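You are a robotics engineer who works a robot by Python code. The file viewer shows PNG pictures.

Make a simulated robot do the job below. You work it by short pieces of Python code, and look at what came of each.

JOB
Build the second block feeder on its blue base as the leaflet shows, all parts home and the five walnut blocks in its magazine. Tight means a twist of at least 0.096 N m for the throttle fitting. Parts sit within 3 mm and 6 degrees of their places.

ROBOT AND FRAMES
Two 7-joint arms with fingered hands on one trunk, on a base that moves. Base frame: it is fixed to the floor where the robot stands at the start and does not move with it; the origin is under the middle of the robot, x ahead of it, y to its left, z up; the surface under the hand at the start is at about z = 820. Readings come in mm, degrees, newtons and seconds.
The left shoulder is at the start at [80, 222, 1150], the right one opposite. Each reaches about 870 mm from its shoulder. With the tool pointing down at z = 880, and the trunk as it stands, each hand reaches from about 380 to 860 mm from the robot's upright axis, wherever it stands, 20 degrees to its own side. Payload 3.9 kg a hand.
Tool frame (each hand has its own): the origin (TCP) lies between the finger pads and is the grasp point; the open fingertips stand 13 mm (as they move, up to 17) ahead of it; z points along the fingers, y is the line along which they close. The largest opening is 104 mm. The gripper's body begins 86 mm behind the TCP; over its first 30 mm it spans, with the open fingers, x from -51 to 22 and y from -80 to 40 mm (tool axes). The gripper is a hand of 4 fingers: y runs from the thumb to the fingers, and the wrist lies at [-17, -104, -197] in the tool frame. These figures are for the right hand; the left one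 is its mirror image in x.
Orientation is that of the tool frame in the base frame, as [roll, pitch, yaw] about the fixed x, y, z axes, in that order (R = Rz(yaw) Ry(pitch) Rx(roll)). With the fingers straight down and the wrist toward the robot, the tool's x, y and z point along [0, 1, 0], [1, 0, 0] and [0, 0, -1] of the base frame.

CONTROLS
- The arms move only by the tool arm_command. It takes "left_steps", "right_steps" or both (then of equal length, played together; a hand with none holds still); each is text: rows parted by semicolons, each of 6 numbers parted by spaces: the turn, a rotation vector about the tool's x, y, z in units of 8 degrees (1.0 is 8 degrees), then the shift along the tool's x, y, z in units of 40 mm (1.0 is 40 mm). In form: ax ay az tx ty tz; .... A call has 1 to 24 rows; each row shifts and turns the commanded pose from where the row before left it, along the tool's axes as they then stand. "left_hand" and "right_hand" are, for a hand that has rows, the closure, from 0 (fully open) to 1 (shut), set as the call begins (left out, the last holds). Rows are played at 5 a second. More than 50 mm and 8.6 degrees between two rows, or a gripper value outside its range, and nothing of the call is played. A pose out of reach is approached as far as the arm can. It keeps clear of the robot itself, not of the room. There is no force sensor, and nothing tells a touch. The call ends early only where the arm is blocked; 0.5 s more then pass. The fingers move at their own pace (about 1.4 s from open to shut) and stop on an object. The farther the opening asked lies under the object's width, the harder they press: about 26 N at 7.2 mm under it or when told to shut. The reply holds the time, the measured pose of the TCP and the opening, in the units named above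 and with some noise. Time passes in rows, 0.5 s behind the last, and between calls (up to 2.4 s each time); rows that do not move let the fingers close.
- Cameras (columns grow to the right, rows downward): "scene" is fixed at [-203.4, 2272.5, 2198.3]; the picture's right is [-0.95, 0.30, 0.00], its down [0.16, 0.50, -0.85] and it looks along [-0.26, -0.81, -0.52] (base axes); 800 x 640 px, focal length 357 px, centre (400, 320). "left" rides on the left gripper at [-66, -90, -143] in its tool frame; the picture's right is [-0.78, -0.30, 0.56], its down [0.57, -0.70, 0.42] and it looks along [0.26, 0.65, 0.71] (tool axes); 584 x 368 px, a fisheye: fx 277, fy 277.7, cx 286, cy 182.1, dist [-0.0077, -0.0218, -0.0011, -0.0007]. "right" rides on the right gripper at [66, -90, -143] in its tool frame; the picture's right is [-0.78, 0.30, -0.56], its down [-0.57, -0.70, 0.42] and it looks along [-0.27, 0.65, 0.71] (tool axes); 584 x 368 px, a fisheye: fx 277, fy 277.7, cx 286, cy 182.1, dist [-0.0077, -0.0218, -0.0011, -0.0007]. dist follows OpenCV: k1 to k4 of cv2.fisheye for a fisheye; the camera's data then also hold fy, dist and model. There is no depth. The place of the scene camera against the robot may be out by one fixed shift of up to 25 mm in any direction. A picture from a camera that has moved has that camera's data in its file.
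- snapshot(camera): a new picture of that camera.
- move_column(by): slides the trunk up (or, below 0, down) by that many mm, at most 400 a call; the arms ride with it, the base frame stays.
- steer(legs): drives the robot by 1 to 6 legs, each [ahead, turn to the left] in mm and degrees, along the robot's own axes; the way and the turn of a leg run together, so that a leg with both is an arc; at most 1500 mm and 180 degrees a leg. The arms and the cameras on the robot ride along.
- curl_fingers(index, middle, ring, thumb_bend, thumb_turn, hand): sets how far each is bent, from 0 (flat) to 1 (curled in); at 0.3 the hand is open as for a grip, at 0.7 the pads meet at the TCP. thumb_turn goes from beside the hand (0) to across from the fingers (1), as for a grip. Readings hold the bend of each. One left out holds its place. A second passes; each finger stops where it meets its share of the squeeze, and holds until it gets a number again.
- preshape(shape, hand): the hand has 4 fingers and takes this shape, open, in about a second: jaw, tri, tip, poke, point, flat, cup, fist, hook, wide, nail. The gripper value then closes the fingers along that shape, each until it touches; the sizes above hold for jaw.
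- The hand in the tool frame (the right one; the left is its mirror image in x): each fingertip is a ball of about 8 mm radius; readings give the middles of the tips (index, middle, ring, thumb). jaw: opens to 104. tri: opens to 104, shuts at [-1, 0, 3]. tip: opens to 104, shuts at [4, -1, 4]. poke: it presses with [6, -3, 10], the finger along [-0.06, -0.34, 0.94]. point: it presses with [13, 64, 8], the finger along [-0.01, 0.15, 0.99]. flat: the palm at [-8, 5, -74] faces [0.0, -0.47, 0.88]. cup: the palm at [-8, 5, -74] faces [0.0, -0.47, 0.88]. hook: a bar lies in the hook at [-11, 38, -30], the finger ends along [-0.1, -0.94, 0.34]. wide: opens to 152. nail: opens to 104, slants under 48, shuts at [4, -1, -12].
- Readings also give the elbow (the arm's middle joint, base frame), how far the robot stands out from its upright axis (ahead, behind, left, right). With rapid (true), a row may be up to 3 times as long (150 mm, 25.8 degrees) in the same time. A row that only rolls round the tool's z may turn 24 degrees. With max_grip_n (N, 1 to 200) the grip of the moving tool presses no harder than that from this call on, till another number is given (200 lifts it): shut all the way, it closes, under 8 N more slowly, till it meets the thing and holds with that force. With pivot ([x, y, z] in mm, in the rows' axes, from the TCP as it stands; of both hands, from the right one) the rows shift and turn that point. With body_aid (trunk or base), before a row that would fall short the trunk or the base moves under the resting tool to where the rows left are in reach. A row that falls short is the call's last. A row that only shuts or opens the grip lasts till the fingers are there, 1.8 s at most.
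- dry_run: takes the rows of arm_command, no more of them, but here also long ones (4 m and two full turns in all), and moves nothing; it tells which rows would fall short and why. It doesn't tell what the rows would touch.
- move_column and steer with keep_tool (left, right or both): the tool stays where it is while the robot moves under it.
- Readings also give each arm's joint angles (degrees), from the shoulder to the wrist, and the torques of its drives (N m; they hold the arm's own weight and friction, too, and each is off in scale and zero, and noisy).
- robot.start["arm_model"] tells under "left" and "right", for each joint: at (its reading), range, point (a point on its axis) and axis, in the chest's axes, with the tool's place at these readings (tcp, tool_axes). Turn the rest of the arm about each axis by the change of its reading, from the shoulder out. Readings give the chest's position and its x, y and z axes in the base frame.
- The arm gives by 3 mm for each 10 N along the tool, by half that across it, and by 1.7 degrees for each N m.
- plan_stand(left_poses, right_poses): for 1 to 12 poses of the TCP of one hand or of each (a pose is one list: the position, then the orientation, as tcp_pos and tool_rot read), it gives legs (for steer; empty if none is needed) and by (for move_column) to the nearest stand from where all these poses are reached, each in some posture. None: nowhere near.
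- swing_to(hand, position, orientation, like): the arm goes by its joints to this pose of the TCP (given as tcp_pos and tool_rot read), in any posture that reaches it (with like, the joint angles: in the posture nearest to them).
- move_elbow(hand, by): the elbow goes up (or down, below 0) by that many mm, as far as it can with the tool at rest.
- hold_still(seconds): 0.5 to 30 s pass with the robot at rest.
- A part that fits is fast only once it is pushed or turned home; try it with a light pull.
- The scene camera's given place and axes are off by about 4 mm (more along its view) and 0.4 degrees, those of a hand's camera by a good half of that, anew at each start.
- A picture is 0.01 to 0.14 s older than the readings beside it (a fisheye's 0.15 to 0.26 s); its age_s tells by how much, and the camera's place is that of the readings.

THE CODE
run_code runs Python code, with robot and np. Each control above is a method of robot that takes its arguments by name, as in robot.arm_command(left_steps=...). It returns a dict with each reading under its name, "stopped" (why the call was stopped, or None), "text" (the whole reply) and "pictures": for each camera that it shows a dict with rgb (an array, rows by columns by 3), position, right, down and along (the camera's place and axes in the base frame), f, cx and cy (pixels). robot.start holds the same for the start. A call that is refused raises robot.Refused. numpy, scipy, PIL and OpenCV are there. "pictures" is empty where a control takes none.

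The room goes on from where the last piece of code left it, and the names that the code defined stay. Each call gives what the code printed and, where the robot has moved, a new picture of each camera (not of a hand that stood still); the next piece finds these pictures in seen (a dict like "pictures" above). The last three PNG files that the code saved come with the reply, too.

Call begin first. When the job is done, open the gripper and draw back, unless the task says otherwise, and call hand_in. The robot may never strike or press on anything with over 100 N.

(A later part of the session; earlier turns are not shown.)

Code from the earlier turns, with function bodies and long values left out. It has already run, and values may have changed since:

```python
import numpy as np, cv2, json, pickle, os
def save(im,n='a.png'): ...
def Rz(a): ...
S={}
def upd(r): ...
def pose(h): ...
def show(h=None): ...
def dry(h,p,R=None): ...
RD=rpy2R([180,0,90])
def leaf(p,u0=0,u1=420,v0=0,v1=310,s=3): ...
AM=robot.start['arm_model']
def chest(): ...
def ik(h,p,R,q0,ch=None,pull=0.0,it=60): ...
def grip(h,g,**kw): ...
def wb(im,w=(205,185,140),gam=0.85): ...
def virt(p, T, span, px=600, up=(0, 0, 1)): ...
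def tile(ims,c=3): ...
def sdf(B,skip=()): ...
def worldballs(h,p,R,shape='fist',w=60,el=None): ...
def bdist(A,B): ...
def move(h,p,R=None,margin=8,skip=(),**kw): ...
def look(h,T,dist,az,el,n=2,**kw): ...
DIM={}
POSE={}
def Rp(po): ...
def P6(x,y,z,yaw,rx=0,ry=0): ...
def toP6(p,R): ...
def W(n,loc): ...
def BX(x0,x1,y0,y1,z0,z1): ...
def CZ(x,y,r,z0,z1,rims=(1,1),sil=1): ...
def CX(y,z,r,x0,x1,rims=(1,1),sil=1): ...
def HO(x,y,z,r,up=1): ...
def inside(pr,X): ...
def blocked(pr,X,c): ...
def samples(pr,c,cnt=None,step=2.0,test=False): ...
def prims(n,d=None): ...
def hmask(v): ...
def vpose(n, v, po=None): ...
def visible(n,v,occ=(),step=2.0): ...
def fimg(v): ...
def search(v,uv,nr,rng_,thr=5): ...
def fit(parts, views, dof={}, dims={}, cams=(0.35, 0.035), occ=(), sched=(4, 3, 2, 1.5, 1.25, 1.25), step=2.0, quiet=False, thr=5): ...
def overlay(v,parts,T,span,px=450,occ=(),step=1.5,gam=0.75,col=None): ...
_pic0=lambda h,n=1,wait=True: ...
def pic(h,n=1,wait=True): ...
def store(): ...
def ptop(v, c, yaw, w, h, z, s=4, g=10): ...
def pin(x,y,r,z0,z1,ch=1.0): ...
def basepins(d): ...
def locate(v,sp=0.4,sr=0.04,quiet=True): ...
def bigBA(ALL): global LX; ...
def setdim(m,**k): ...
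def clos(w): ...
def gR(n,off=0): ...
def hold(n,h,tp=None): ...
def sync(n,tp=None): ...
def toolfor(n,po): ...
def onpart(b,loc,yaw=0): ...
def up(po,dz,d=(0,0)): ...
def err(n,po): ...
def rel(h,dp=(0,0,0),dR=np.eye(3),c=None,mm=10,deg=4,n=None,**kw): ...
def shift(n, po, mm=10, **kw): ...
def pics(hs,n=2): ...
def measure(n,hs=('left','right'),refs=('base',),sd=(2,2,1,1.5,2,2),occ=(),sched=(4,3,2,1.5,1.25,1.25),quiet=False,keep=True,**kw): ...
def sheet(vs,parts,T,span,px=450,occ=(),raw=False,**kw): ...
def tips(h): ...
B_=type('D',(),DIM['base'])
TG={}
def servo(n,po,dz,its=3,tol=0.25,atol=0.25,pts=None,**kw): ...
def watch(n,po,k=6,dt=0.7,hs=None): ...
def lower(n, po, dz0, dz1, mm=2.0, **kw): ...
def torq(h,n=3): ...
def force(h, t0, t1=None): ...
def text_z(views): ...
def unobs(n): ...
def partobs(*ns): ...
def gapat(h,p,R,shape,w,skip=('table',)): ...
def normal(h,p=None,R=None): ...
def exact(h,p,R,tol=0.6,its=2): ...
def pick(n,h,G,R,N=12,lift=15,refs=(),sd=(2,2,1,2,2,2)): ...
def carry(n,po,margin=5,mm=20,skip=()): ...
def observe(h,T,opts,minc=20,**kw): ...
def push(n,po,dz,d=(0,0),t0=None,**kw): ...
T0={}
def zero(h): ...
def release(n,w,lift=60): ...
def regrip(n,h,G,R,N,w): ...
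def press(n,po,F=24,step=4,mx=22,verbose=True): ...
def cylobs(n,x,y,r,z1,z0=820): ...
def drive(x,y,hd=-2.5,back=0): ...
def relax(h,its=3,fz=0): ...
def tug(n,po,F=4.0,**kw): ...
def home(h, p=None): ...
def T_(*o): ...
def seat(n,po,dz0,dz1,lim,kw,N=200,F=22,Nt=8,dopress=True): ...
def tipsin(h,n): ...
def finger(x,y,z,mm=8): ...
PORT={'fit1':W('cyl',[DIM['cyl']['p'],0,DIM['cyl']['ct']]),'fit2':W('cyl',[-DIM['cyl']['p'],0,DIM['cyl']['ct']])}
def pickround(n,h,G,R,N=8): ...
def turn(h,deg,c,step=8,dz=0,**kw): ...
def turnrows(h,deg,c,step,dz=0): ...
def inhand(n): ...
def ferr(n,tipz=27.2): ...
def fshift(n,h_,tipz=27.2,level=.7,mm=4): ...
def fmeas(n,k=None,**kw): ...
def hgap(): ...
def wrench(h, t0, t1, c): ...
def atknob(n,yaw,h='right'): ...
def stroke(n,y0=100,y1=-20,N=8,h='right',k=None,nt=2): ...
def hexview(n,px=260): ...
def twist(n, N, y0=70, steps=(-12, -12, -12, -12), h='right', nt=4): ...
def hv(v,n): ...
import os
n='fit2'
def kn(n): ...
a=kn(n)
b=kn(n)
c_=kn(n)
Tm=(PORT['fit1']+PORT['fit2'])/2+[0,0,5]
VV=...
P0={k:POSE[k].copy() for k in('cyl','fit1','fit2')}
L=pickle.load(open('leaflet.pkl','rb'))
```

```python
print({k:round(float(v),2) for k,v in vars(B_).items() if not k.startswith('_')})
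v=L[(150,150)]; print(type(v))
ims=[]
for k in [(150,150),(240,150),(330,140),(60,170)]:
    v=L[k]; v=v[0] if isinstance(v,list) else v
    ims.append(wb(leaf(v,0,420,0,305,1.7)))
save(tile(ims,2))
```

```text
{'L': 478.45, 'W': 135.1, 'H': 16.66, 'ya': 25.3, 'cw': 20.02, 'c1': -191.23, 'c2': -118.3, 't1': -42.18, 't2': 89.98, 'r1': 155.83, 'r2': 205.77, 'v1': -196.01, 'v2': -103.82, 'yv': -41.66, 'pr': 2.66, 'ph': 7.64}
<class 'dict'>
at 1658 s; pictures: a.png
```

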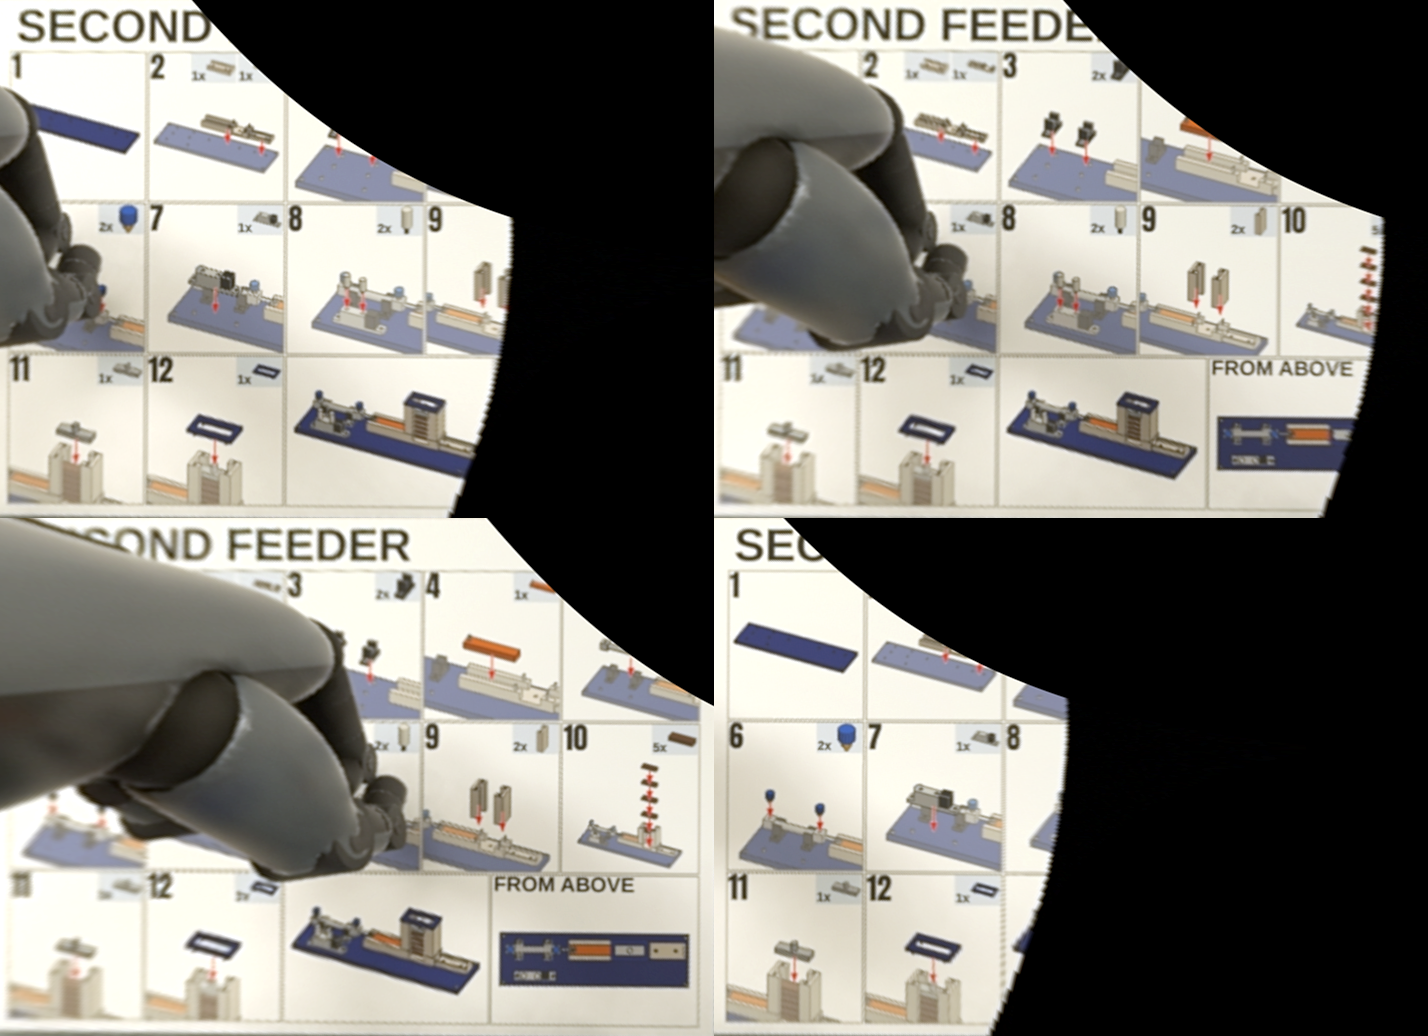

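```python
p,R=pose('left'); rel('left',[-30,30,60],mm=20)
TG['valve']=onpart('base',[(B_.v1+B_.v2)/2-DIM['valve']['h2']/2,B_.yv,0.8]); print(TG['valve'])
G=W('valve',[46,0,25.5])
for h in('right','left'):
    q=[55,65,-35,110,55,-75,50] if h=='right' else S['left_joint angles']
    for yaw in ([0,40,80,110,130,145,156.5,165] if h=='right' else [0,-23.5,-60,-80,-104,-130]):
        q,e,m,el=ik(h,G,Rz(yaw)@RD,q,pull=.3); B=worldballs(h,G,Rz(yaw)@RD,'tri',36,el)
        print(h,yaw,'e %.1f m %.0f'%(e,m),q.round(0),el.round(0),sdf(B,('valve','table')))
print(AM['right']['range'])
```

```text
[583.96 739.39 836.01 -92.5    0.14  -0.01]
right 0 e 0.0 m 57 [ 37.  44. -57.  87.  26. -52.  56.] [ 357.  234. 1105.] (np.float64(27.18264634306913), 'leaf1')
right 40 e 0.0 m 62 [ 47.  51. -64.  82.  72. -36.  -6.] [ 381.  218. 1155.] (np.float64(28.832416132973123), 'leaf1')
right 80 e 0.0 m 48 [ 51.  35. -46.  53.  95. -67. -72.] [ 423.  286. 1139.] (np.float64(37.269147147911916), 'leaf1')
right 110 e 21.2 m 15 [  66.   18.  -43.   17.   92.  -88. -111.] [ 470.  381. 1179.] (np.float64(42.881487621313376), 'leaf1')
right 130 e 42.9 m 15 [  68.   17.  -50.   17.   91.  -96. -125.] [ 472.  393. 1184.] (np.float64(36.979305719191004), 'leaf1')
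right 145 e 53.9 m 14 [  69.   15.  -56.   17.   91. -101. -136.] [ 474.  403. 1187.] (np.float64(26.31264724007059), 'leaf1')
right 156.5 e 58.9 m 11 [  71.   14.  -61.   17.   91. -104. -145.] [ 474.  411. 1188.] (np.float64(20.775088480654958), 'leaf1')
right 165 e 60.6 m 10 [  71.   13.  -65.   17.   91. -105. -152.] [ 474.  418. 1188.] (np.float64(18.980187293458442), 'leaf1')
left 0 e 6.9 m 5 [  85.  -18. -132.   30.   86.  -43.   91.] [ 432.  670. 1191.] (np.float64(27.218046297913467), 'leaf1')
left -23.5 e 0.0 m 16 [ 71.  -7. -91.  37.  48. -40.  61.] [ 451.  722. 1157.] (np.float64(26.20325649472148), 'leaf1')
left -60 e 16.5 m 5 [ 75. -18. -74.   8.  96. -36. -29.] [ 425.  669. 1178.] (np.float64(31.797886620581295), 'leaf1')
left -80 e 58.9 m 6 [ 74. -17. -60.   8.  96. -48. -57.] [ 432.  676. 1180.] (np.float64(36.14092363326635), 'leaf1')
left -104 e 98.8 m 6 [ 74. -16. -54.   8.  94. -62. -80.] [ 436.  680. 1182.] (np.float64(41.942289132978125), 'leaf1')
left -130 e 134.1 m 6 [  75.  -16.  -54.    8.   93.  -77. -100.] [ 438.  679. 1187.] (np.float64(38.4022112546785), 'leaf1')
[[-66.0, 170.0], [-23.0, 147.0], [-147.0, 147.0], [2.0, 144.0], [-164.0, 164.0], [-115.0, 115.0], [-172.0, 172.0]]
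at 1659 s; pictures: scene, left
```

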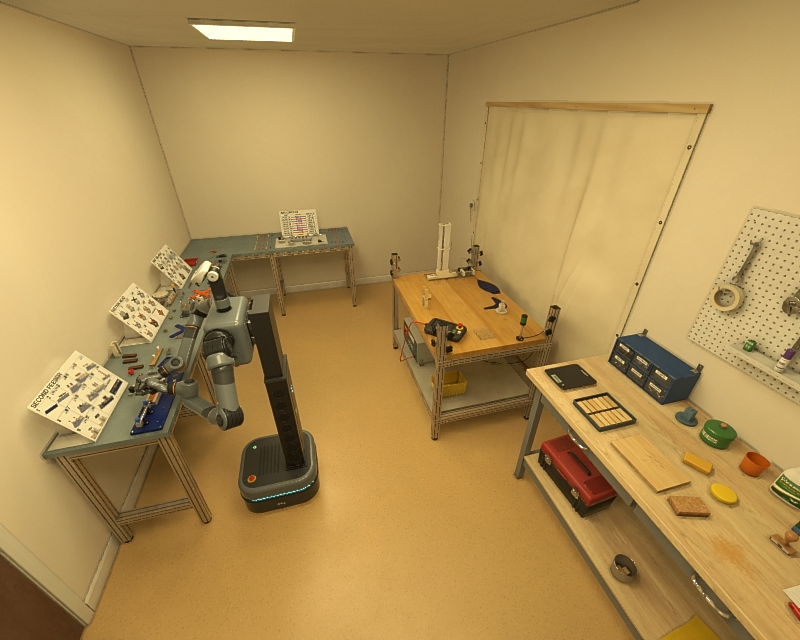

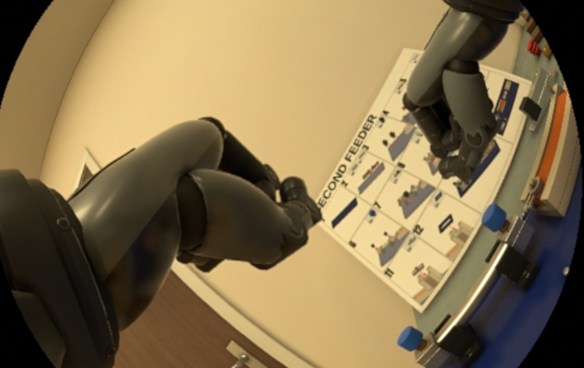

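```python
c0,C0=chest()
for dx,dy,dz in [(0,0,-120),(60,0,-120),(80,0,-60),(80,0,0),(80,-60,-60),(80,-120,-60),(80,-180,-60),(80,-120,-120)]:
    out=[]
    for Gz in (0,100):
        q=[55,65,-35,110,55,-75,50]
        for yaw in [0,40,80,110,130,145,156.5]:
            q,e,m,el=ik('right',G+[0,0,Gz],Rz(yaw)@RD,q,ch=(c0+[dx,dy,dz],C0),pull=.3)
        B=worldballs('right',G+[0,0,Gz],Rz(yaw)@RD,'tri',36,el)
        out.append('e %.1f m %.0f %s %s %.0f'%(e,m,q.round(0),el.round(0),sdf(B,('valve','table'))[0]))
    print(dx,dy,dz,out)
print(S['stands out'],S['trunk travel left (down, up)'])
```

```text
0 0 -120 ['e 35.9 m 0 [  84.   10.  -57.    2.   89. -112. -150.] [ 485.  451. 1131.] 21', 'e 31.7 m 0 [  84.   24.  -52.   27.   93. -115. -134.] [ 489.  385. 1155.] 71']
60 0 -120 ['e 0.0 m 10 [  76.   36.  -74.   52.  116. -105. -127.] [ 531.  314. 1121.] 21', 'e 0.0 m 5 [  85.   43.  -76.   58.  125. -110. -122.] [ 527.  299. 1178.] 71']
80 0 -60 ['e 0.0 m 15 [  69.   36.  -73.   55.  112. -100. -128.] [ 541.  305. 1150.] 21', 'e 0.0 m 11 [  78.   45.  -75.   66.  122. -104. -121.] [ 538.  279. 1208.] 71']
80 0 0 ['e 0.0 m 16 [  65.   27.  -70.   41.  104.  -99. -135.] [ 541.  343. 1173.] 21', 'e 0.0 m 13 [  73.   40.  -74.   61.  116. -102. -125.] [ 540.  291. 1233.] 71']
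80 -60 -60 ['e 0.0 m 16 [  70.   30.  -72.   55.  111.  -99. -123.] [ 549.  274. 1145.] 21', 'e 0.0 m 12 [  79.   39.  -73.   65.  121. -103. -116.] [ 550.  246. 1202.] 71']
80 -120 -60 ['e 0.0 m 17 [  72.   22.  -70.   50.  110.  -98. -119.] [ 556.  254. 1140.] 21', 'e 0.0 m 13 [  80.   31.  -71.   62.  120. -102. -111.] [ 561.  223. 1195.] 71']
80 -180 -60 ['e 0.0 m 16 [  74.   12.  -67.   40.  107.  -99. -118.] [ 557.  250. 1137.] 21', 'e 0.0 m 13 [  81.   22.  -69.   55.  117. -102. -108.] [ 567.  210. 1189.] 71']
80 -120 -120 ['e 0.0 m 15 [  76.   29.  -71.   59.  116. -100. -114.] [ 560.  231. 1113.] 21', 'e 0.0 m 10 [  85.   34.  -71.   64.  125. -105. -108.] [ 561.  217. 1167.] 71']
[578.0, 242.0, 479.0, 479.0] [-719.0, 221.0]
at 1659 s; pictures: none, as the robot has not moved
```

```python
n='valve'; UNMASK[0]=None
move('left',[600,900,1000],Rz(-10)@RD)
R=gR(n,-180); G=W(n,[46,0,25.5])
move('right',[640,470,1000],Rz(-10)@RD)
upd(robot.preshape(shape='tri',hand='right')); grip('right',clos(44),max_grip_n=12)
move('right',G+[0,-40,95],Rz(10)@RD); v1=pics(['right'])
move('right',G+[0,0,60],R); v2=pics(['right'])
P0=POSE[n].copy()
fit([n,'base','tray','frame'],v1+v2,dof={n:(2,2,.3,1.5,0,0)},step=1.5); print(P0)
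sheet(v1+v2,[n,'base','tray'],G,170,px=450)
show()
```

```text
valve [743.77 376.34 819.91  66.38   0.     0.  ] sd [0.12 0.09 0.21 0.09 0.   0.  ] n 816 inl 0.70
base [617.02 541.62 835.33 -92.5    0.14  -0.01] sd [0. 0. 0. 0. 0. 0.] n 191 inl 0.68
tray [634.68 385.34 836.75 -92.29   0.04   0.44] sd [0. 0. 0. 0. 0. 0.] n 109 inl 0.47
frame [ 655.87  214.88  829.27 -109.14    0.      0.  ] sd [0. 0. 0. 0. 0. 0.] n 344 inl 0.78
[744.1  376.38 819.84  66.5    0.     0.  ]
left [600.9, 899.5, 999.3] [-179.8, 0.2, 80.2] w 0.2 q [-10.3, 78.1, -8.4, 138.3, 43.0, -59.0, 46.5] elb [209.8, 1134.0, 1200.3]
right [761.7, 418.3, 904.5] [-179.7, 0.0, 66.7] w 44.5 q [69.4, 54.7, -94.3, 96.1, 38.3, -60.1, 100.5] elb [421.1, 228.0, 1241.2]
base [117.0, 633.5, -2.5] chest [118.5, 631.3, 1266.2] t 1670.7
at 1671 s; pictures: scene, right, left, a.png
```

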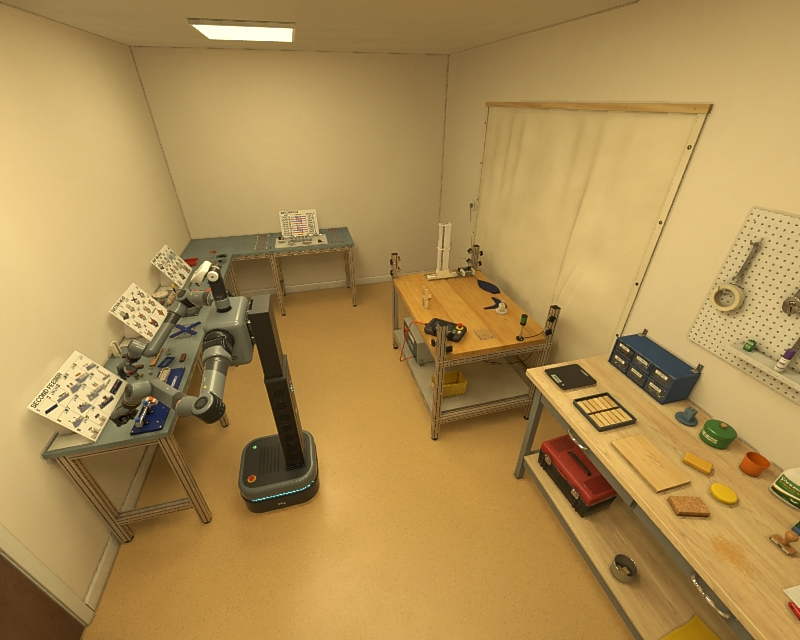

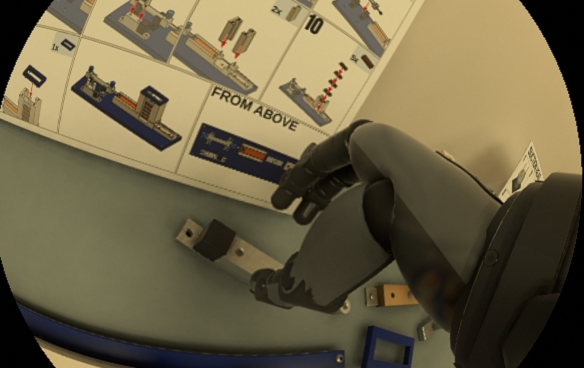

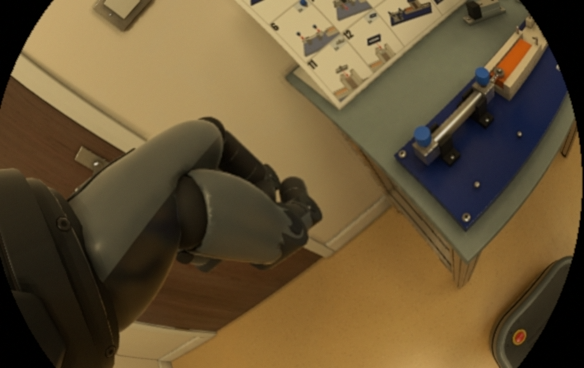

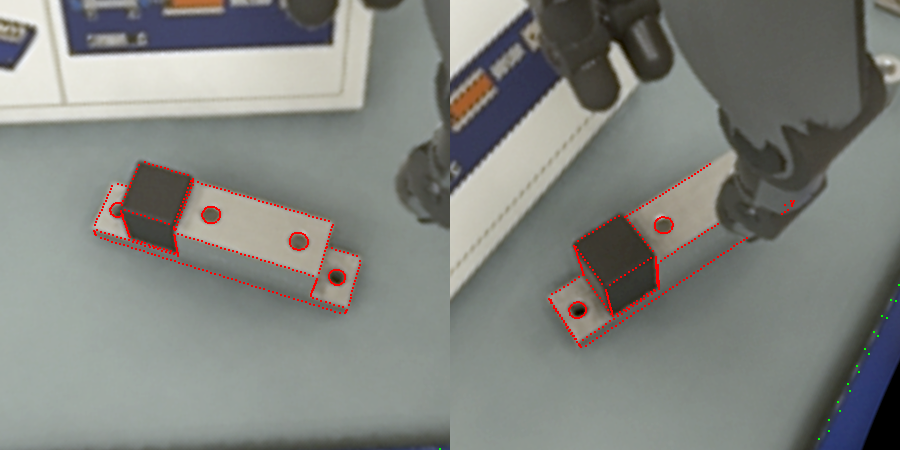

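```python
R=gR(n,-180); G=W(n,[45,0,24.5]); print(gapat('right',G,R,'tri',44,skip=('valve',)))
vs=pick(n,'right',G,R,N=12,refs=('base',))
sheet(vs,[n,'base'],W(n,[46,0,20]),170,px=450,raw=True)
# the set-down pose
Rs=Rz(189)
po=toP6(np.array([760,650,820.])-Rs@[46,0,0],Rs); p,R=toolfor(n,po)
print(po,gapat('right',p,R,'tri',44),ik('right',p,R,S['right_joint angles'],pull=.3)[1:3])
Rl=Rz(189+90)@RD
print(gapat('left',p,Rl,'tri',44),ik('left',p,Rl,S['left_joint angles'],pull=.3)[1:3])
```

```text
(12.9, 'table')
at [-1.03  0.14  0.16]
right w 20.1 [[8.6, 17.4, 3.1], [-10.4, 15.5, 2.7], [-31.1, -4.7, -63.8], [0.3, -16.9, 2.1]] [0.64, 0.64, 1.0, 0.62, 1.0]
valve [741.37 376.75 836.24  65.26   0.56   1.79] leaf [60] in hand [-45.64  -1.4   24.92]
[ 805.43  657.2   820.   -171.      0.      0.  ] (47.9, 'base#0') (np.float64(139.6128265378908), 0.0)
(46.3, 'leaf1') (np.float64(0.001883644608197937), 51.10317131555931)
at 1678 s; pictures: scene, right, a.png
```

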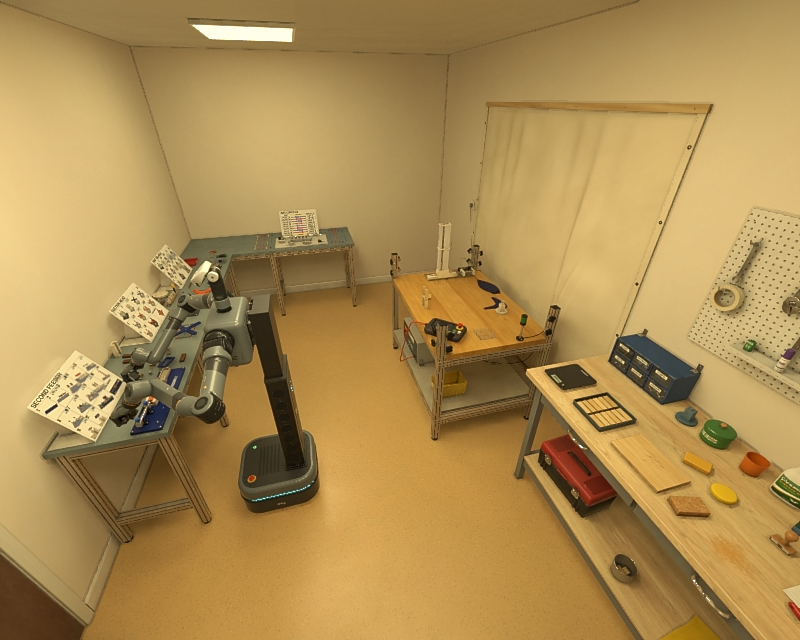

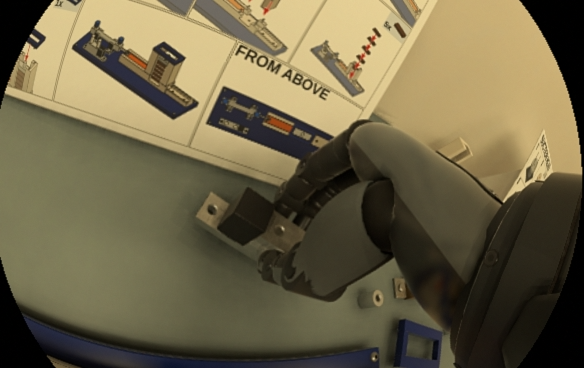

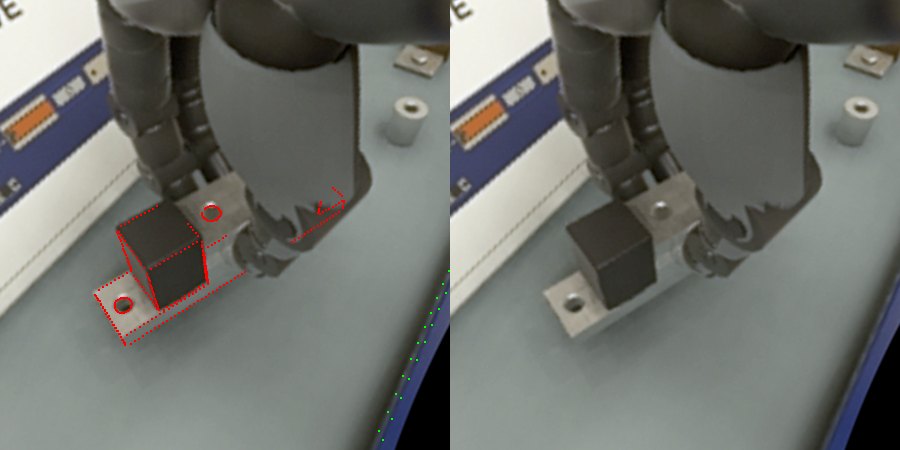

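```python
rel('right',[0,0,60],mm=15); sync(n)
for (x,y) in [(755,640),(752,590),(750,550)]:
  for yw in (180,189,198):
    Rs=Rz(yw); po=toP6(np.array([x,y,820.])-Rs@[46,0,0],Rs); p,R=toolfor(n,po)
    Rl=Rz(yw+90)@RD
    print(x,y,yw,dry('right',p,R).split('\n')[0][:110],'| left',dry('left',p,Rl).split('\n')[0][:60])
```

```text
755 640 180 every row is in reach | left every row is in reach
755 640 189 right hand would fall short: row 16 (row 16: the arm is stretched; short by 13.0 mm and 7.0 degrees; the last  | left every row is in reach
755 640 198 right hand would fall short: row 16, 17 (row 16: the arm is stretched; short by 11.0 mm and 6.0 degrees; the l | left every row is in reach
752 590 180 every row is in reach | left every row is in reach
752 590 189 right hand would fall short: row 16 (row 16: the arm is stretched; short by 4.0 mm and 2.0 degrees; the last p | left every row is in reach
752 590 198 right hand would fall short: row 16, 17 (row 16: the arm is stretched; short by 3.0 mm and 2.0 degrees; the la | left every row is in reach
750 550 180 every row is in reach | left every row is in reach
750 550 189 every row is in reach | left every row is in reach
750 550 198 right hand would fall short: row 17 (row 17: the arm is stretched; short by 9.0 mm and 7.0 degrees; the last p | left every row is in reach
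at 1680 s; pictures: scene, right
```

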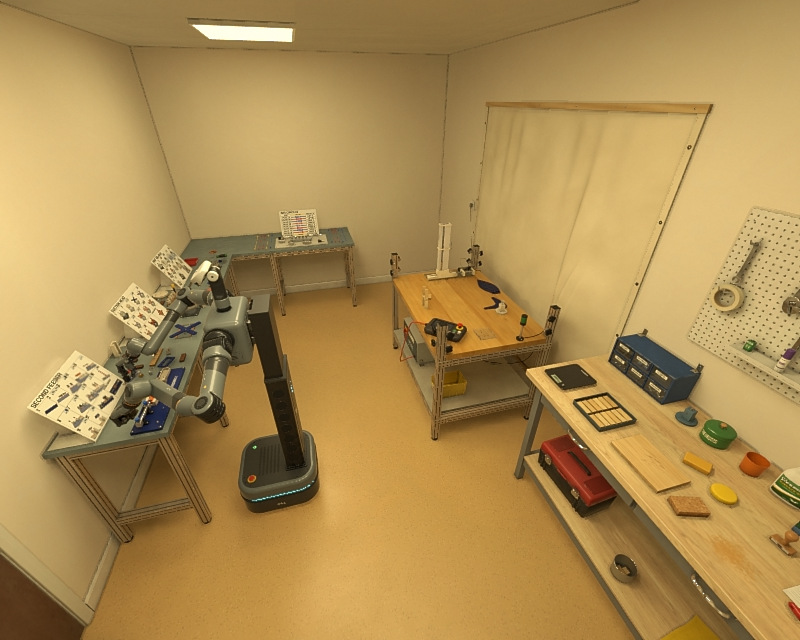

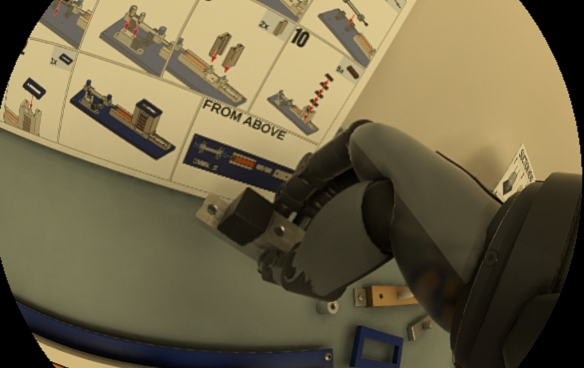

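```python
upd(robot.move_column(by=-70,keep_tool='both')); show()
Rs=Rz(182); po=toP6(np.array([757,635,820.])-Rs@[46,0,0],Rs)
sync(n)
mid=toP6(np.array([750,540,915.])-Rz(125)@[46,0,0],Rz(125))
carry(n,mid,margin=15); carry(n,up(po,70),margin=15); carry(n,up(po,15),margin=5,mm=12)
vs=measure(n,['right'],refs=('base','track'),sd=(2,2,1,2,1.5,1.5))
print(err(n,po))
sheet(vs,[n,'base'],W(n,[46,0,20]),170,px=450,raw=True); show('right')
```

```text
left [600.4, 899.7, 1000.5] [-179.8, 0.2, 80.2] w 0.2 q [-10.1, 82.2, 5.0, 141.4, 56.6, -65.2, 45.1] elb [215.8, 1137.7, 1157.8]
right [759.5, 417.4, 922.4] [179.9, 0.4, 66.3] w 20.1 q [76.5, 60.9, -91.0, 104.3, 46.3, -66.8, 96.5] elb [414.0, 212.6, 1213.0]
base [117.0, 633.5, -2.5] chest [120.0, 631.6, 1197.9] t 1681.5
valve [ 803.19  636.4   835.3  -177.56   -0.5     0.73] leaf [4] in hand [-46.18  -1.01  24.53]
[-0.21  0.21 15.3  -0.5   0.73  0.44]
right [757.5, 634.5, 860.2] [179.7, -1.7, -177.3] w 18.7 q [74.0, 21.4, -70.9, 50.1, 113.4, -62.6, -63.9] elb [479.8, 380.3, 1148.9]
base [117.0, 633.5, -2.5] chest [119.6, 630.0, 1203.8] t 1688.1
at 1688 s; pictures: scene, right, a.png
```

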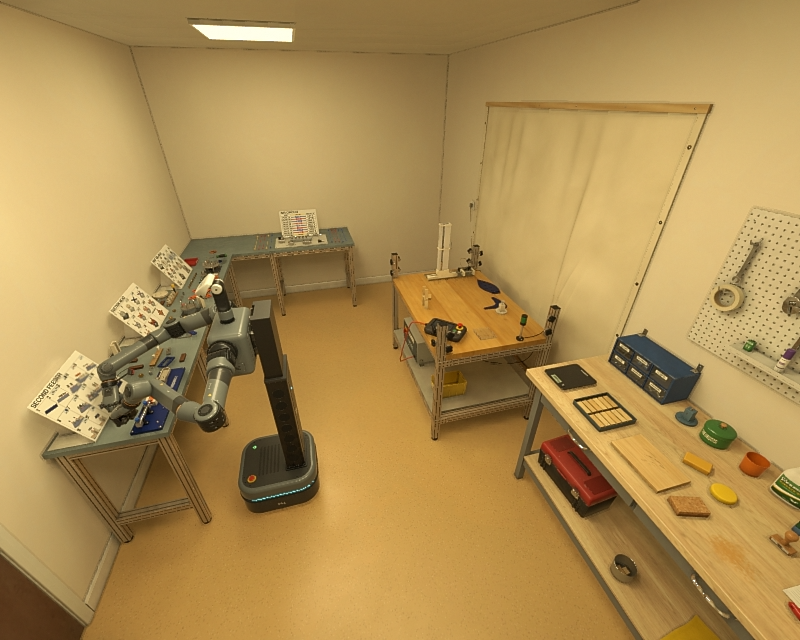

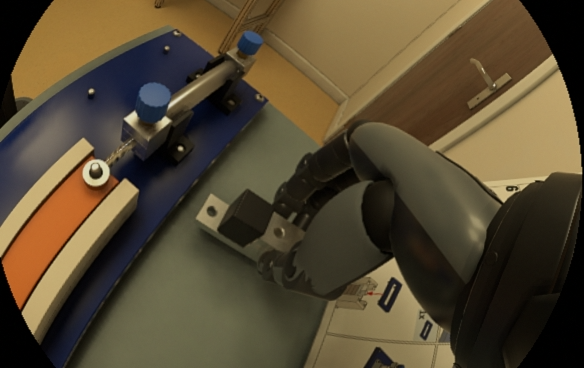

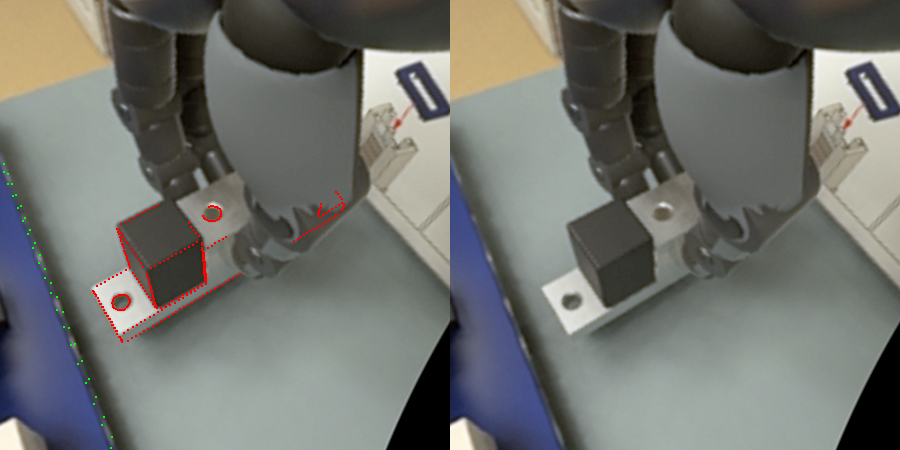

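```python
shift(n,up(po,4),mm=5); zero('right')
for i in range(5):
    rel('right',[0,0,-1.6],mm=1.6); F=force('right',T0['right']); sync(n); print(POSE[n][2].round(1),F)
    if F[2]>2.5: break
release(n,44,70); POSE[n][2]=820; POSE[n][4:]=0; partobs(n)
vs=measure(n,['right'],refs=('base','track'),sd=(2,2,.2,2,0,0))
move('right',[700,470,1000],Rz(40)@RD); upd(robot.preshape(shape='fist',hand='right')); move('right',[600,380,1000],Rz(10)@RD)
upd(robot.preshape(shape='tri',hand='left')); grip('left',clos(44),max_grip_n=12)
R=gR(n,0); G=W(n,[46,0,24.5])
move('left',[700,740,980],Rz(-50)@RD); move('left',G+[0,0,55],R)
vs=measure(n,['left'],refs=('base','track','cyl'),sd=(1.5,1.5,.2,1.5,0,0))
sheet(vs,[n,'base'],W(n,[46,0,20]),170,px=450,raw=True); show()
```

```text
822.3 [-0.22 -0.51  0.93]
821.6 [-0.15 -0.58  0.86]
819.6 [-0.02 -0.44  1.14]
819.2 [-0.78 -0.68  3.74]
valve [ 802.5   635.45  819.98 -178.06    0.      0.  ] leaf [8]
valve [ 802.71  635.93  819.97 -177.77    0.      0.  ] leaf [30]
left [755.5, 633.2, 899.3] [180.0, 0.1, 2.0] w 43.2 q [57.3, 32.1, -46.7, 74.4, 87.2, -70.0, -45.6] elb [474.2, 927.0, 1095.8]
right [599.8, 380.3, 1001.3] [-179.7, 0.2, 100.0] w 0.0 q [71.3, 102.4, -83.2, 142.8, 54.8, -46.8, 62.1] elb [238.5, 126.0, 1282.4]
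base [117.0, 633.5, -2.5] chest [118.0, 631.4, 1199.1] t 1709.2
at 1709 s; pictures: scene, right, left, a.png
```

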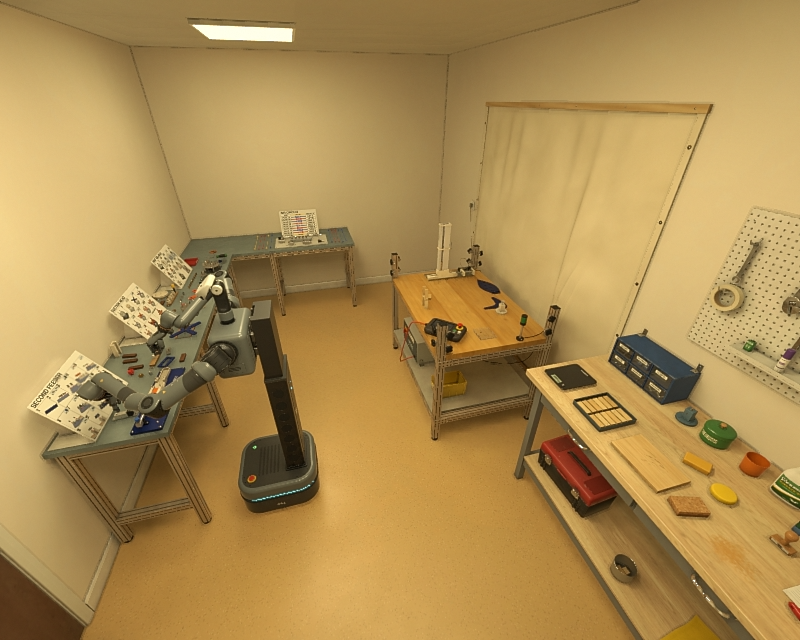

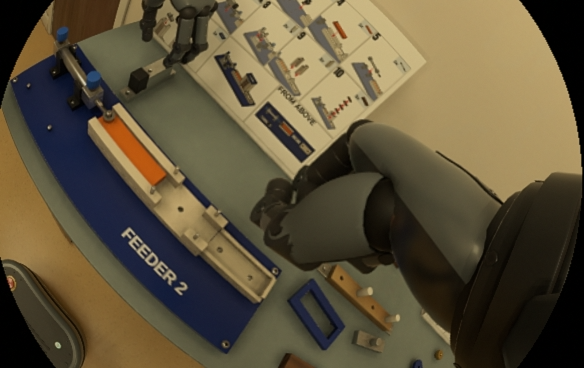

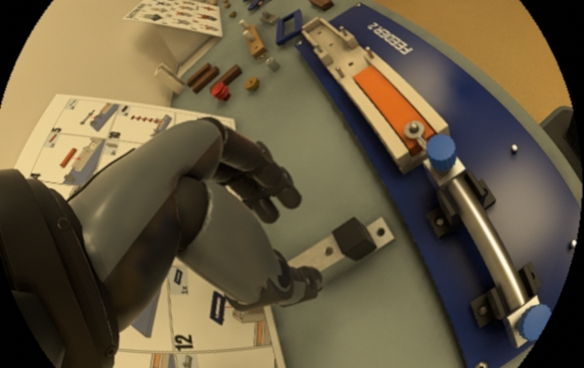

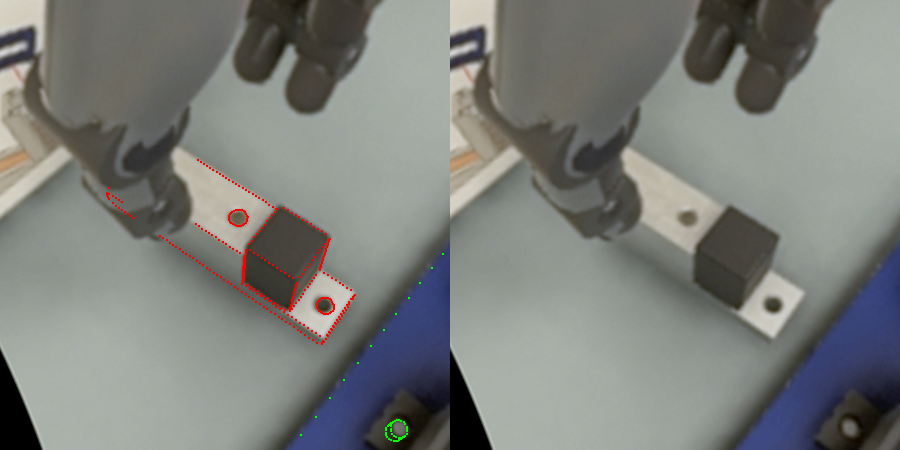

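```python
R=gR(n,0); G=W(n,[45.5,0,24.5]); print(gapat('left',G,R,'tri',44,skip=('valve',)))
vs=pick(n,'left',G,R,N=12,refs=('base','cyl'))
rel('left',[0,0,95],mm=20); sync(n)
po=TG[n]
carry(n,up(po,100),margin=15); carry(n,up(po,25),margin=8,mm=15)
Tc=W('base',[(B_.v1+B_.v2)/2,B_.yv,10])
observe('right',Tc,[(190,215,22),(200,225,25),(210,235,25),(220,245,30)])
kv=dict(refs=('base','cyl','clip1','clip2','track'),occ=('fit1','fit2'),step=1.5)
vs=measure(n,sd=(2,2,1.5,1.5,2,2),**kv); print(err(n,po))
sheet(vs,[n,'base'],Tc+[0,0,15],160,px=600); show(); print(hgap())
```

```text
(13.0, 'table')
at [ 0.48 -1.8   0.57]
left w 17.0 [[-8.4, 14.9, 4.0], [11.2, 14.8, 3.9], [29.2, -5.7, -63.6], [0.3, -18.3, 2.6]] [0.64, 0.65, 1.0, 0.62, 1.0]
valve [ 804.08  636.95  836.11 -176.97   -0.03    2.2 ] leaf [36] in hand [45.8  -2.65 24.5 ]
observer at 190 215 22 [30.9, 54.0, -78.8, 116.4, -41.9, -44.6, 91.4]
valve [584.49 737.96 861.24 -93.46   0.1   -1.23] leaf [48, 10] in hand [45.3  -2.65 25.28]
[ 1.41  0.65 25.23 -0.05 -1.22 -0.96]
left [584.9, 693.0, 888.4] [179.7, 2.1, 86.1] w 16.7 q [26.1, 50.4, -57.1, 134.2, 12.9, -84.8, 75.0] elb [344.8, 1040.8, 1024.2]
right [608.1, 601.4, 856.2] [145.9, 7.8, 118.2] w 0.0 q [30.8, 54.0, -78.8, 116.4, -41.9, -44.5, 91.6] elb [311.9, 192.1, 1041.7]
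base [117.0, 633.5, -2.5] chest [119.4, 630.9, 1196.8] t 1725.7
43.5
at 1726 s; pictures: scene, right, left, a.png
```

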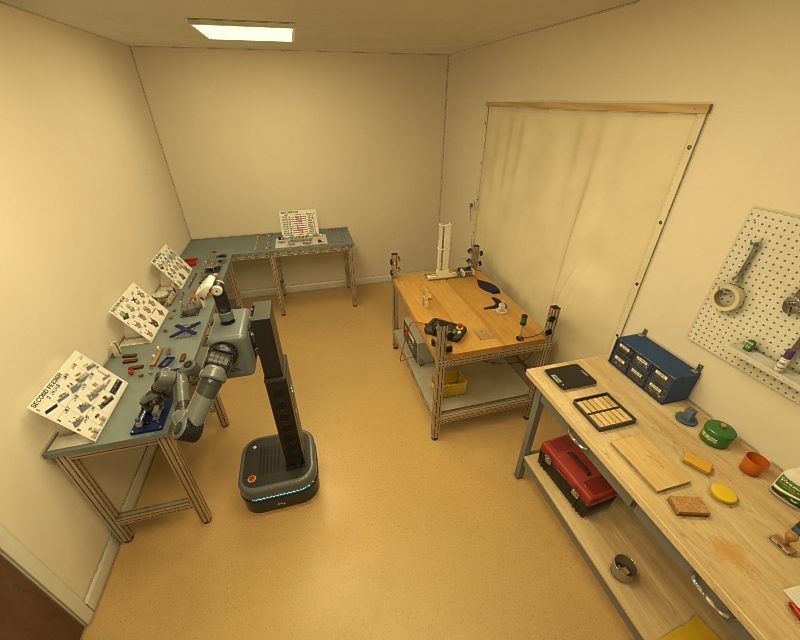

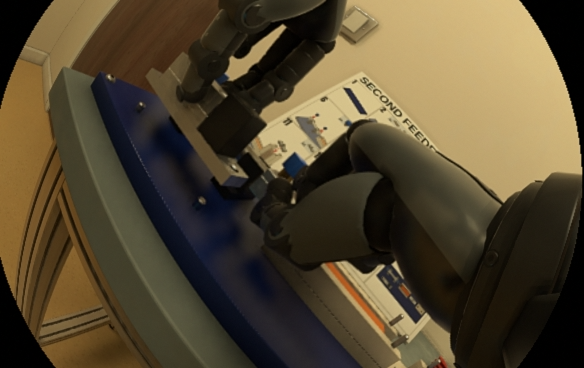

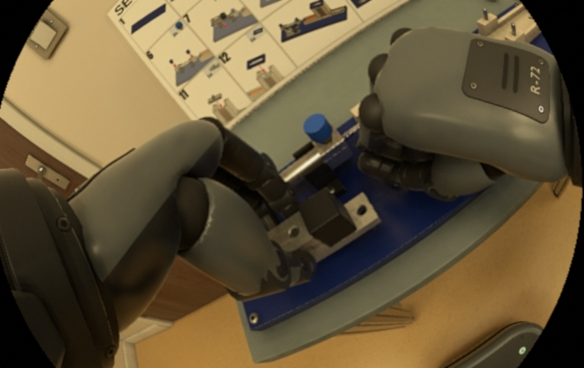

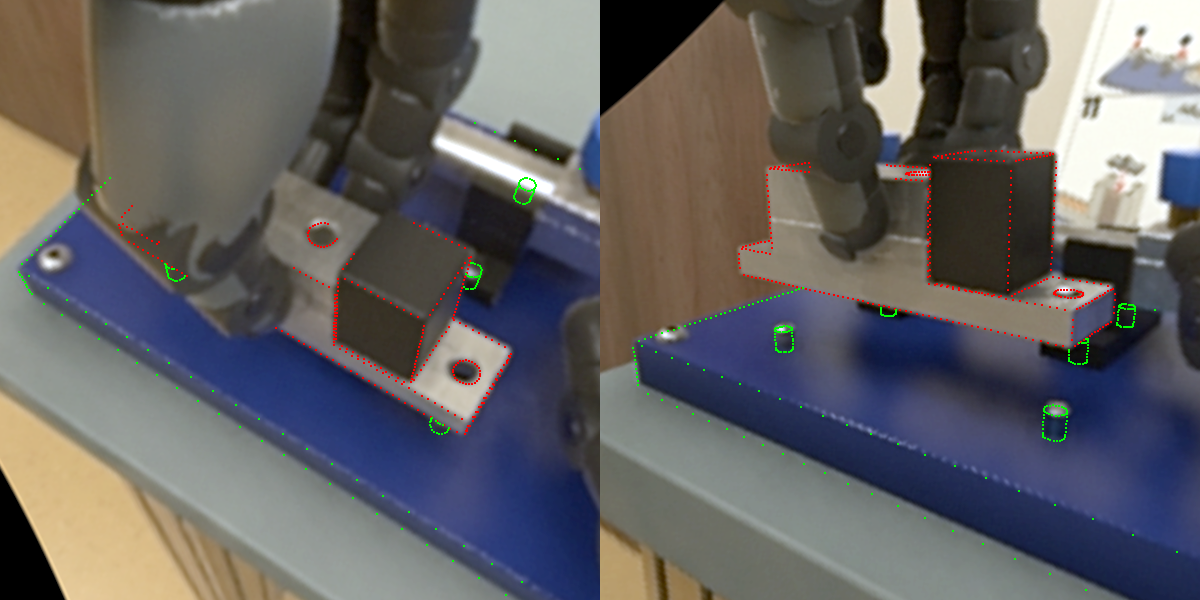

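```python
pts=[[0,0,0],[92.4,0,0]]
servo(n,po,14,its=1,pts=pts,sd=(1,1,1,1,1.5,1.5),**kv)
vs=servo(n,po,9,its=4,pts=pts,tol=.35,sd=(1,1,1,1,1.5,1.5),**kv)
zero('left')
vs=measure(n,sd=(1,1,1,1,1.5,1.5),**kv); print(err(n,po))
sheet(vs,[n,'base'],Tc+[0,0,10],150,px=600)
```

```text
valve err [-0.94  0.92 13.96  0.37  0.02  0.31] hand [45.24 -2.82 24.95]
valve err [-0.33  0.08  9.27 -0.15  0.02 -0.46] hand [45.25 -2.45 25.09]
valve err [ 1.28 -0.34  7.82 -0.23 -0.73  0.09] hand [44.81 -2.37 25.69]
valve err [-0.77  0.31  9.   -0.11  0.46  0.14] hand [45.17 -2.39 25.39]
valve err [ 0.17 -0.33  9.45  0.42  0.27  0.12] hand [45.12 -2.48 25.26]
valve [583.56 739.27 845.43 -92.4    0.5    0.24] leaf [35, 10] in hand [45.13 -2.45 25.28]
[ 0.14 -0.37  9.42  0.36  0.25  0.09]
at 1733 s; pictures: scene, left, a.png
```

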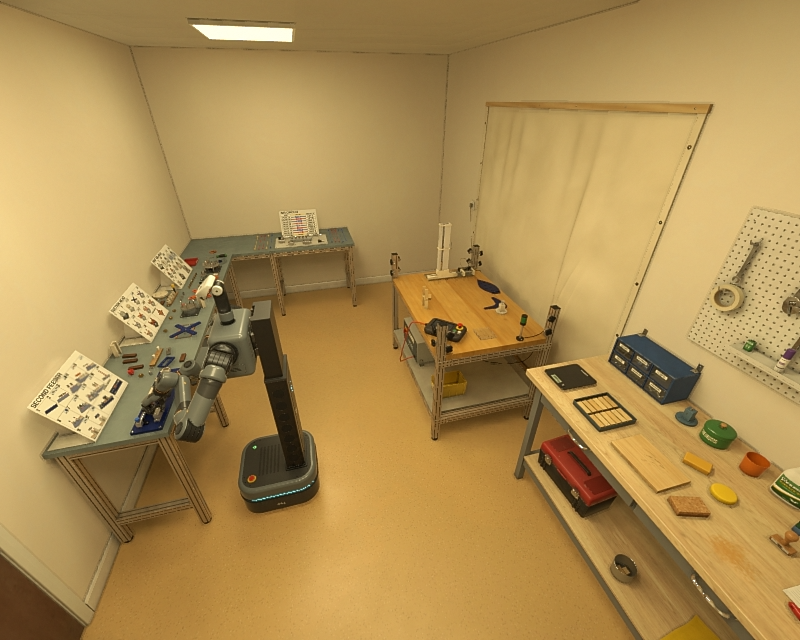

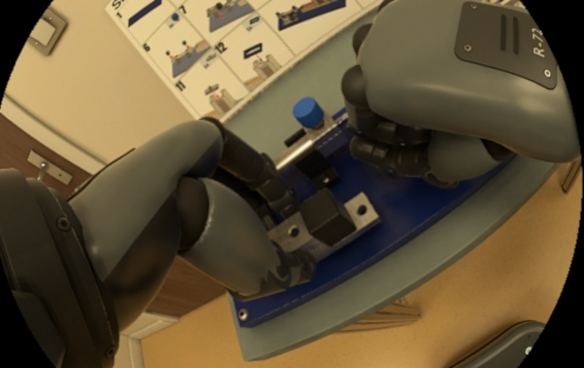

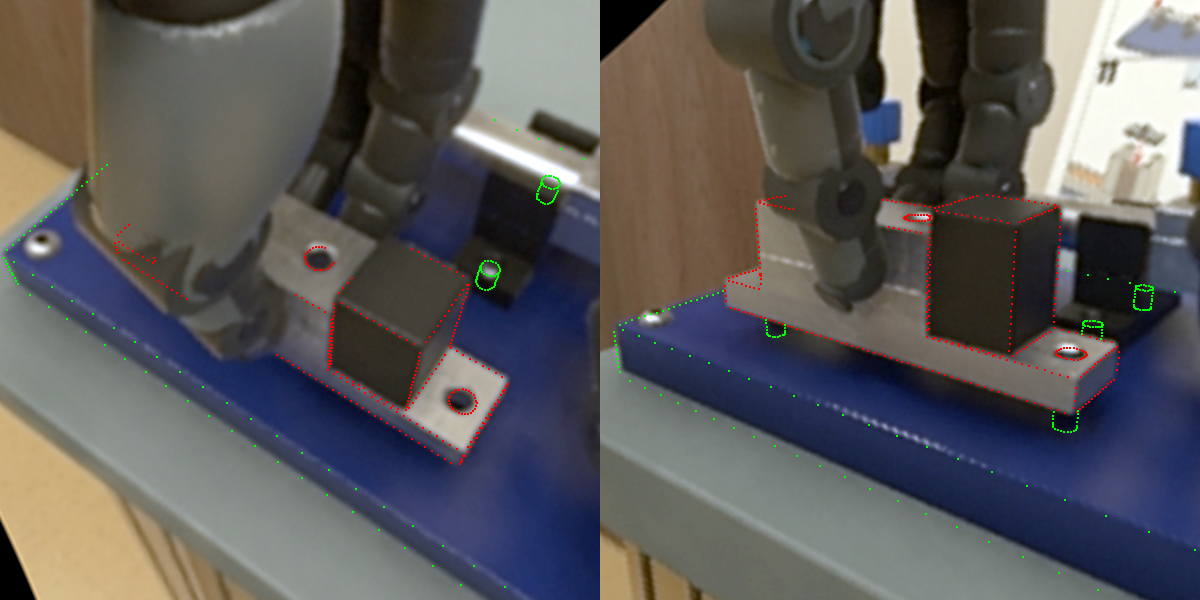

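```python
for dz in (2.2,2.2,2.2,1.6,1.6):
    vs=push(n,po,dz,**kv)
    if vs[0]['F'][2]>4: break
sheet(vs,[n,'base'],Tc+[0,0,10],150,px=600)
```

```text
2.2 [ 1.36 -0.36  7.93  0.41  0.01  0.32] hand [44.81 -2.57 25.57] F [ 0.14 -2.41  0.59]
  2.2 [ 1.3  -0.09  7.68 -0.59  0.91  0.23] hand [44.96 -2.8  24.3 ] F [-0.2  -2.94  2.39]
  2.2 [ 1.4  -0.23  6.55 -0.65  0.29  0.27] hand [44.82 -2.81 24.49] F [-0.57 -2.16  5.24]
at 1736 s; pictures: scene, left, a.png
```

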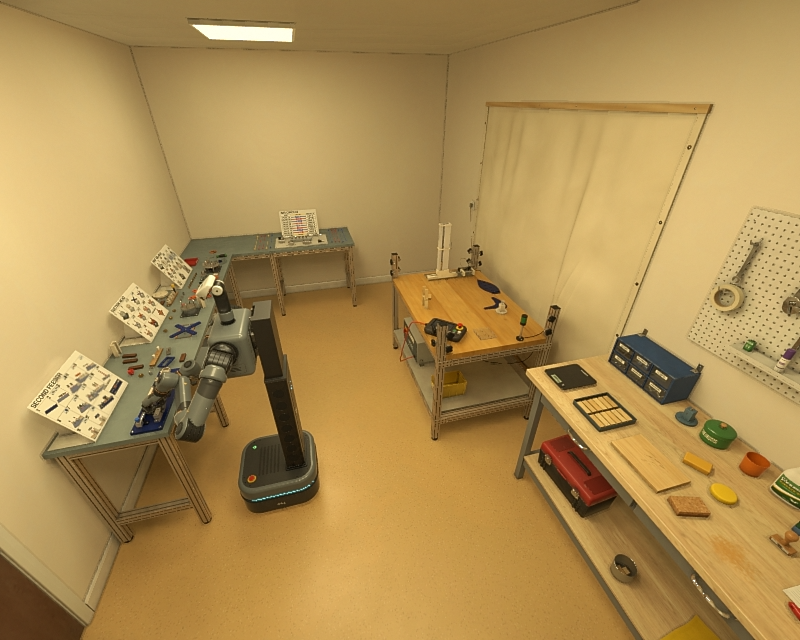

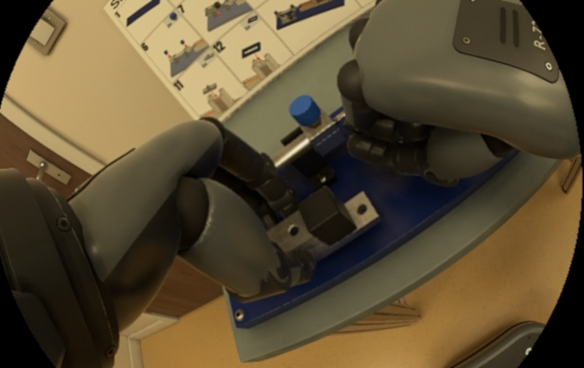

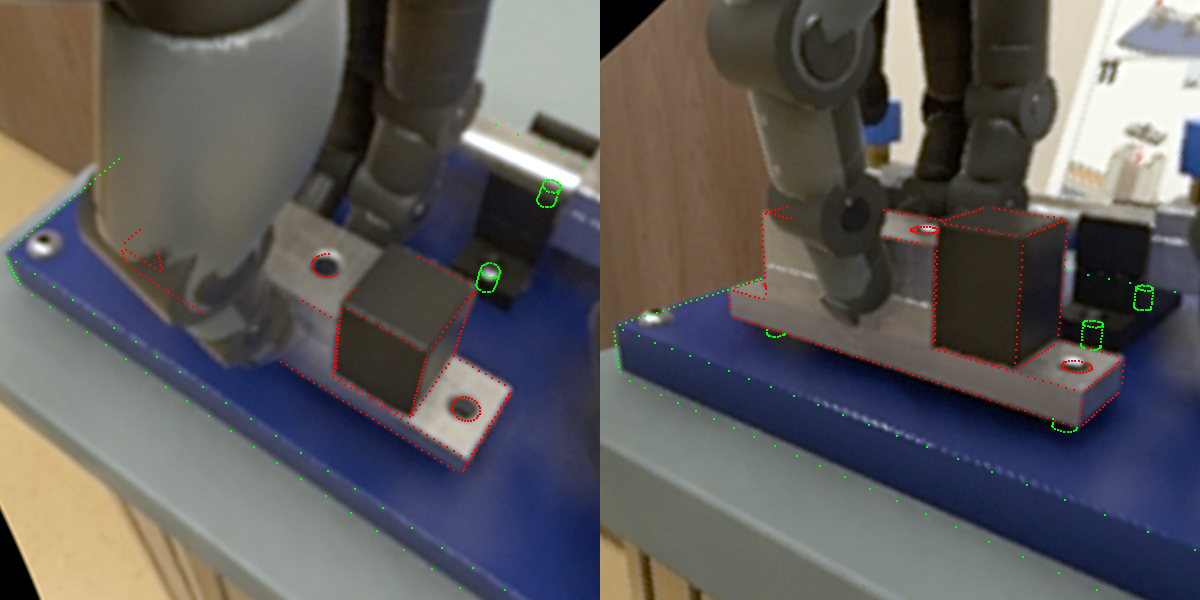

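```python
vs=push(n,po,-1.0,d=(-.8,0),**kv)
for i in range(4):
    e=err(n,po)
    if e[2]<5.2: break
    vs=push(n,po,0.3,d=(np.clip(-e[0],-.8,.8),np.clip(-e[1]-46*np.radians(e[5]),-.5,.5)),**kv)
sheet(vs,[n,'base'],Tc+[0,0,10],150,px=600)
```

```text
-1.0 [ 1.42 -0.03  6.12 -0.63 -0.08  0.08] hand [44.66 -2.55 24.81] F [ 0.74 -4.69  3.04]
  0.3 [ 1.37  0.06  6.18 -0.49 -0.01  0.08] hand [44.58 -2.55 24.67] F [ 0.69 -4.95  3.19]
  0.3 [ 1.36  0.    6.36 -0.41 -0.03 -0.  ] hand [44.4  -2.47 24.55] F [ 0.76 -6.63  2.77]
  0.3 [ 1.43 -0.05  6.34 -0.41 -0.01  0.06] hand [44.45 -2.5  24.43] F [ 0.88 -6.96  4.12]
  0.3 [ 1.39  0.01  6.44 -0.64 -0.03 -0.06] hand [44.29 -2.29 24.55] F [ 0.62 -8.43  4.2 ]
at 1741 s; pictures: scene, a.png
```

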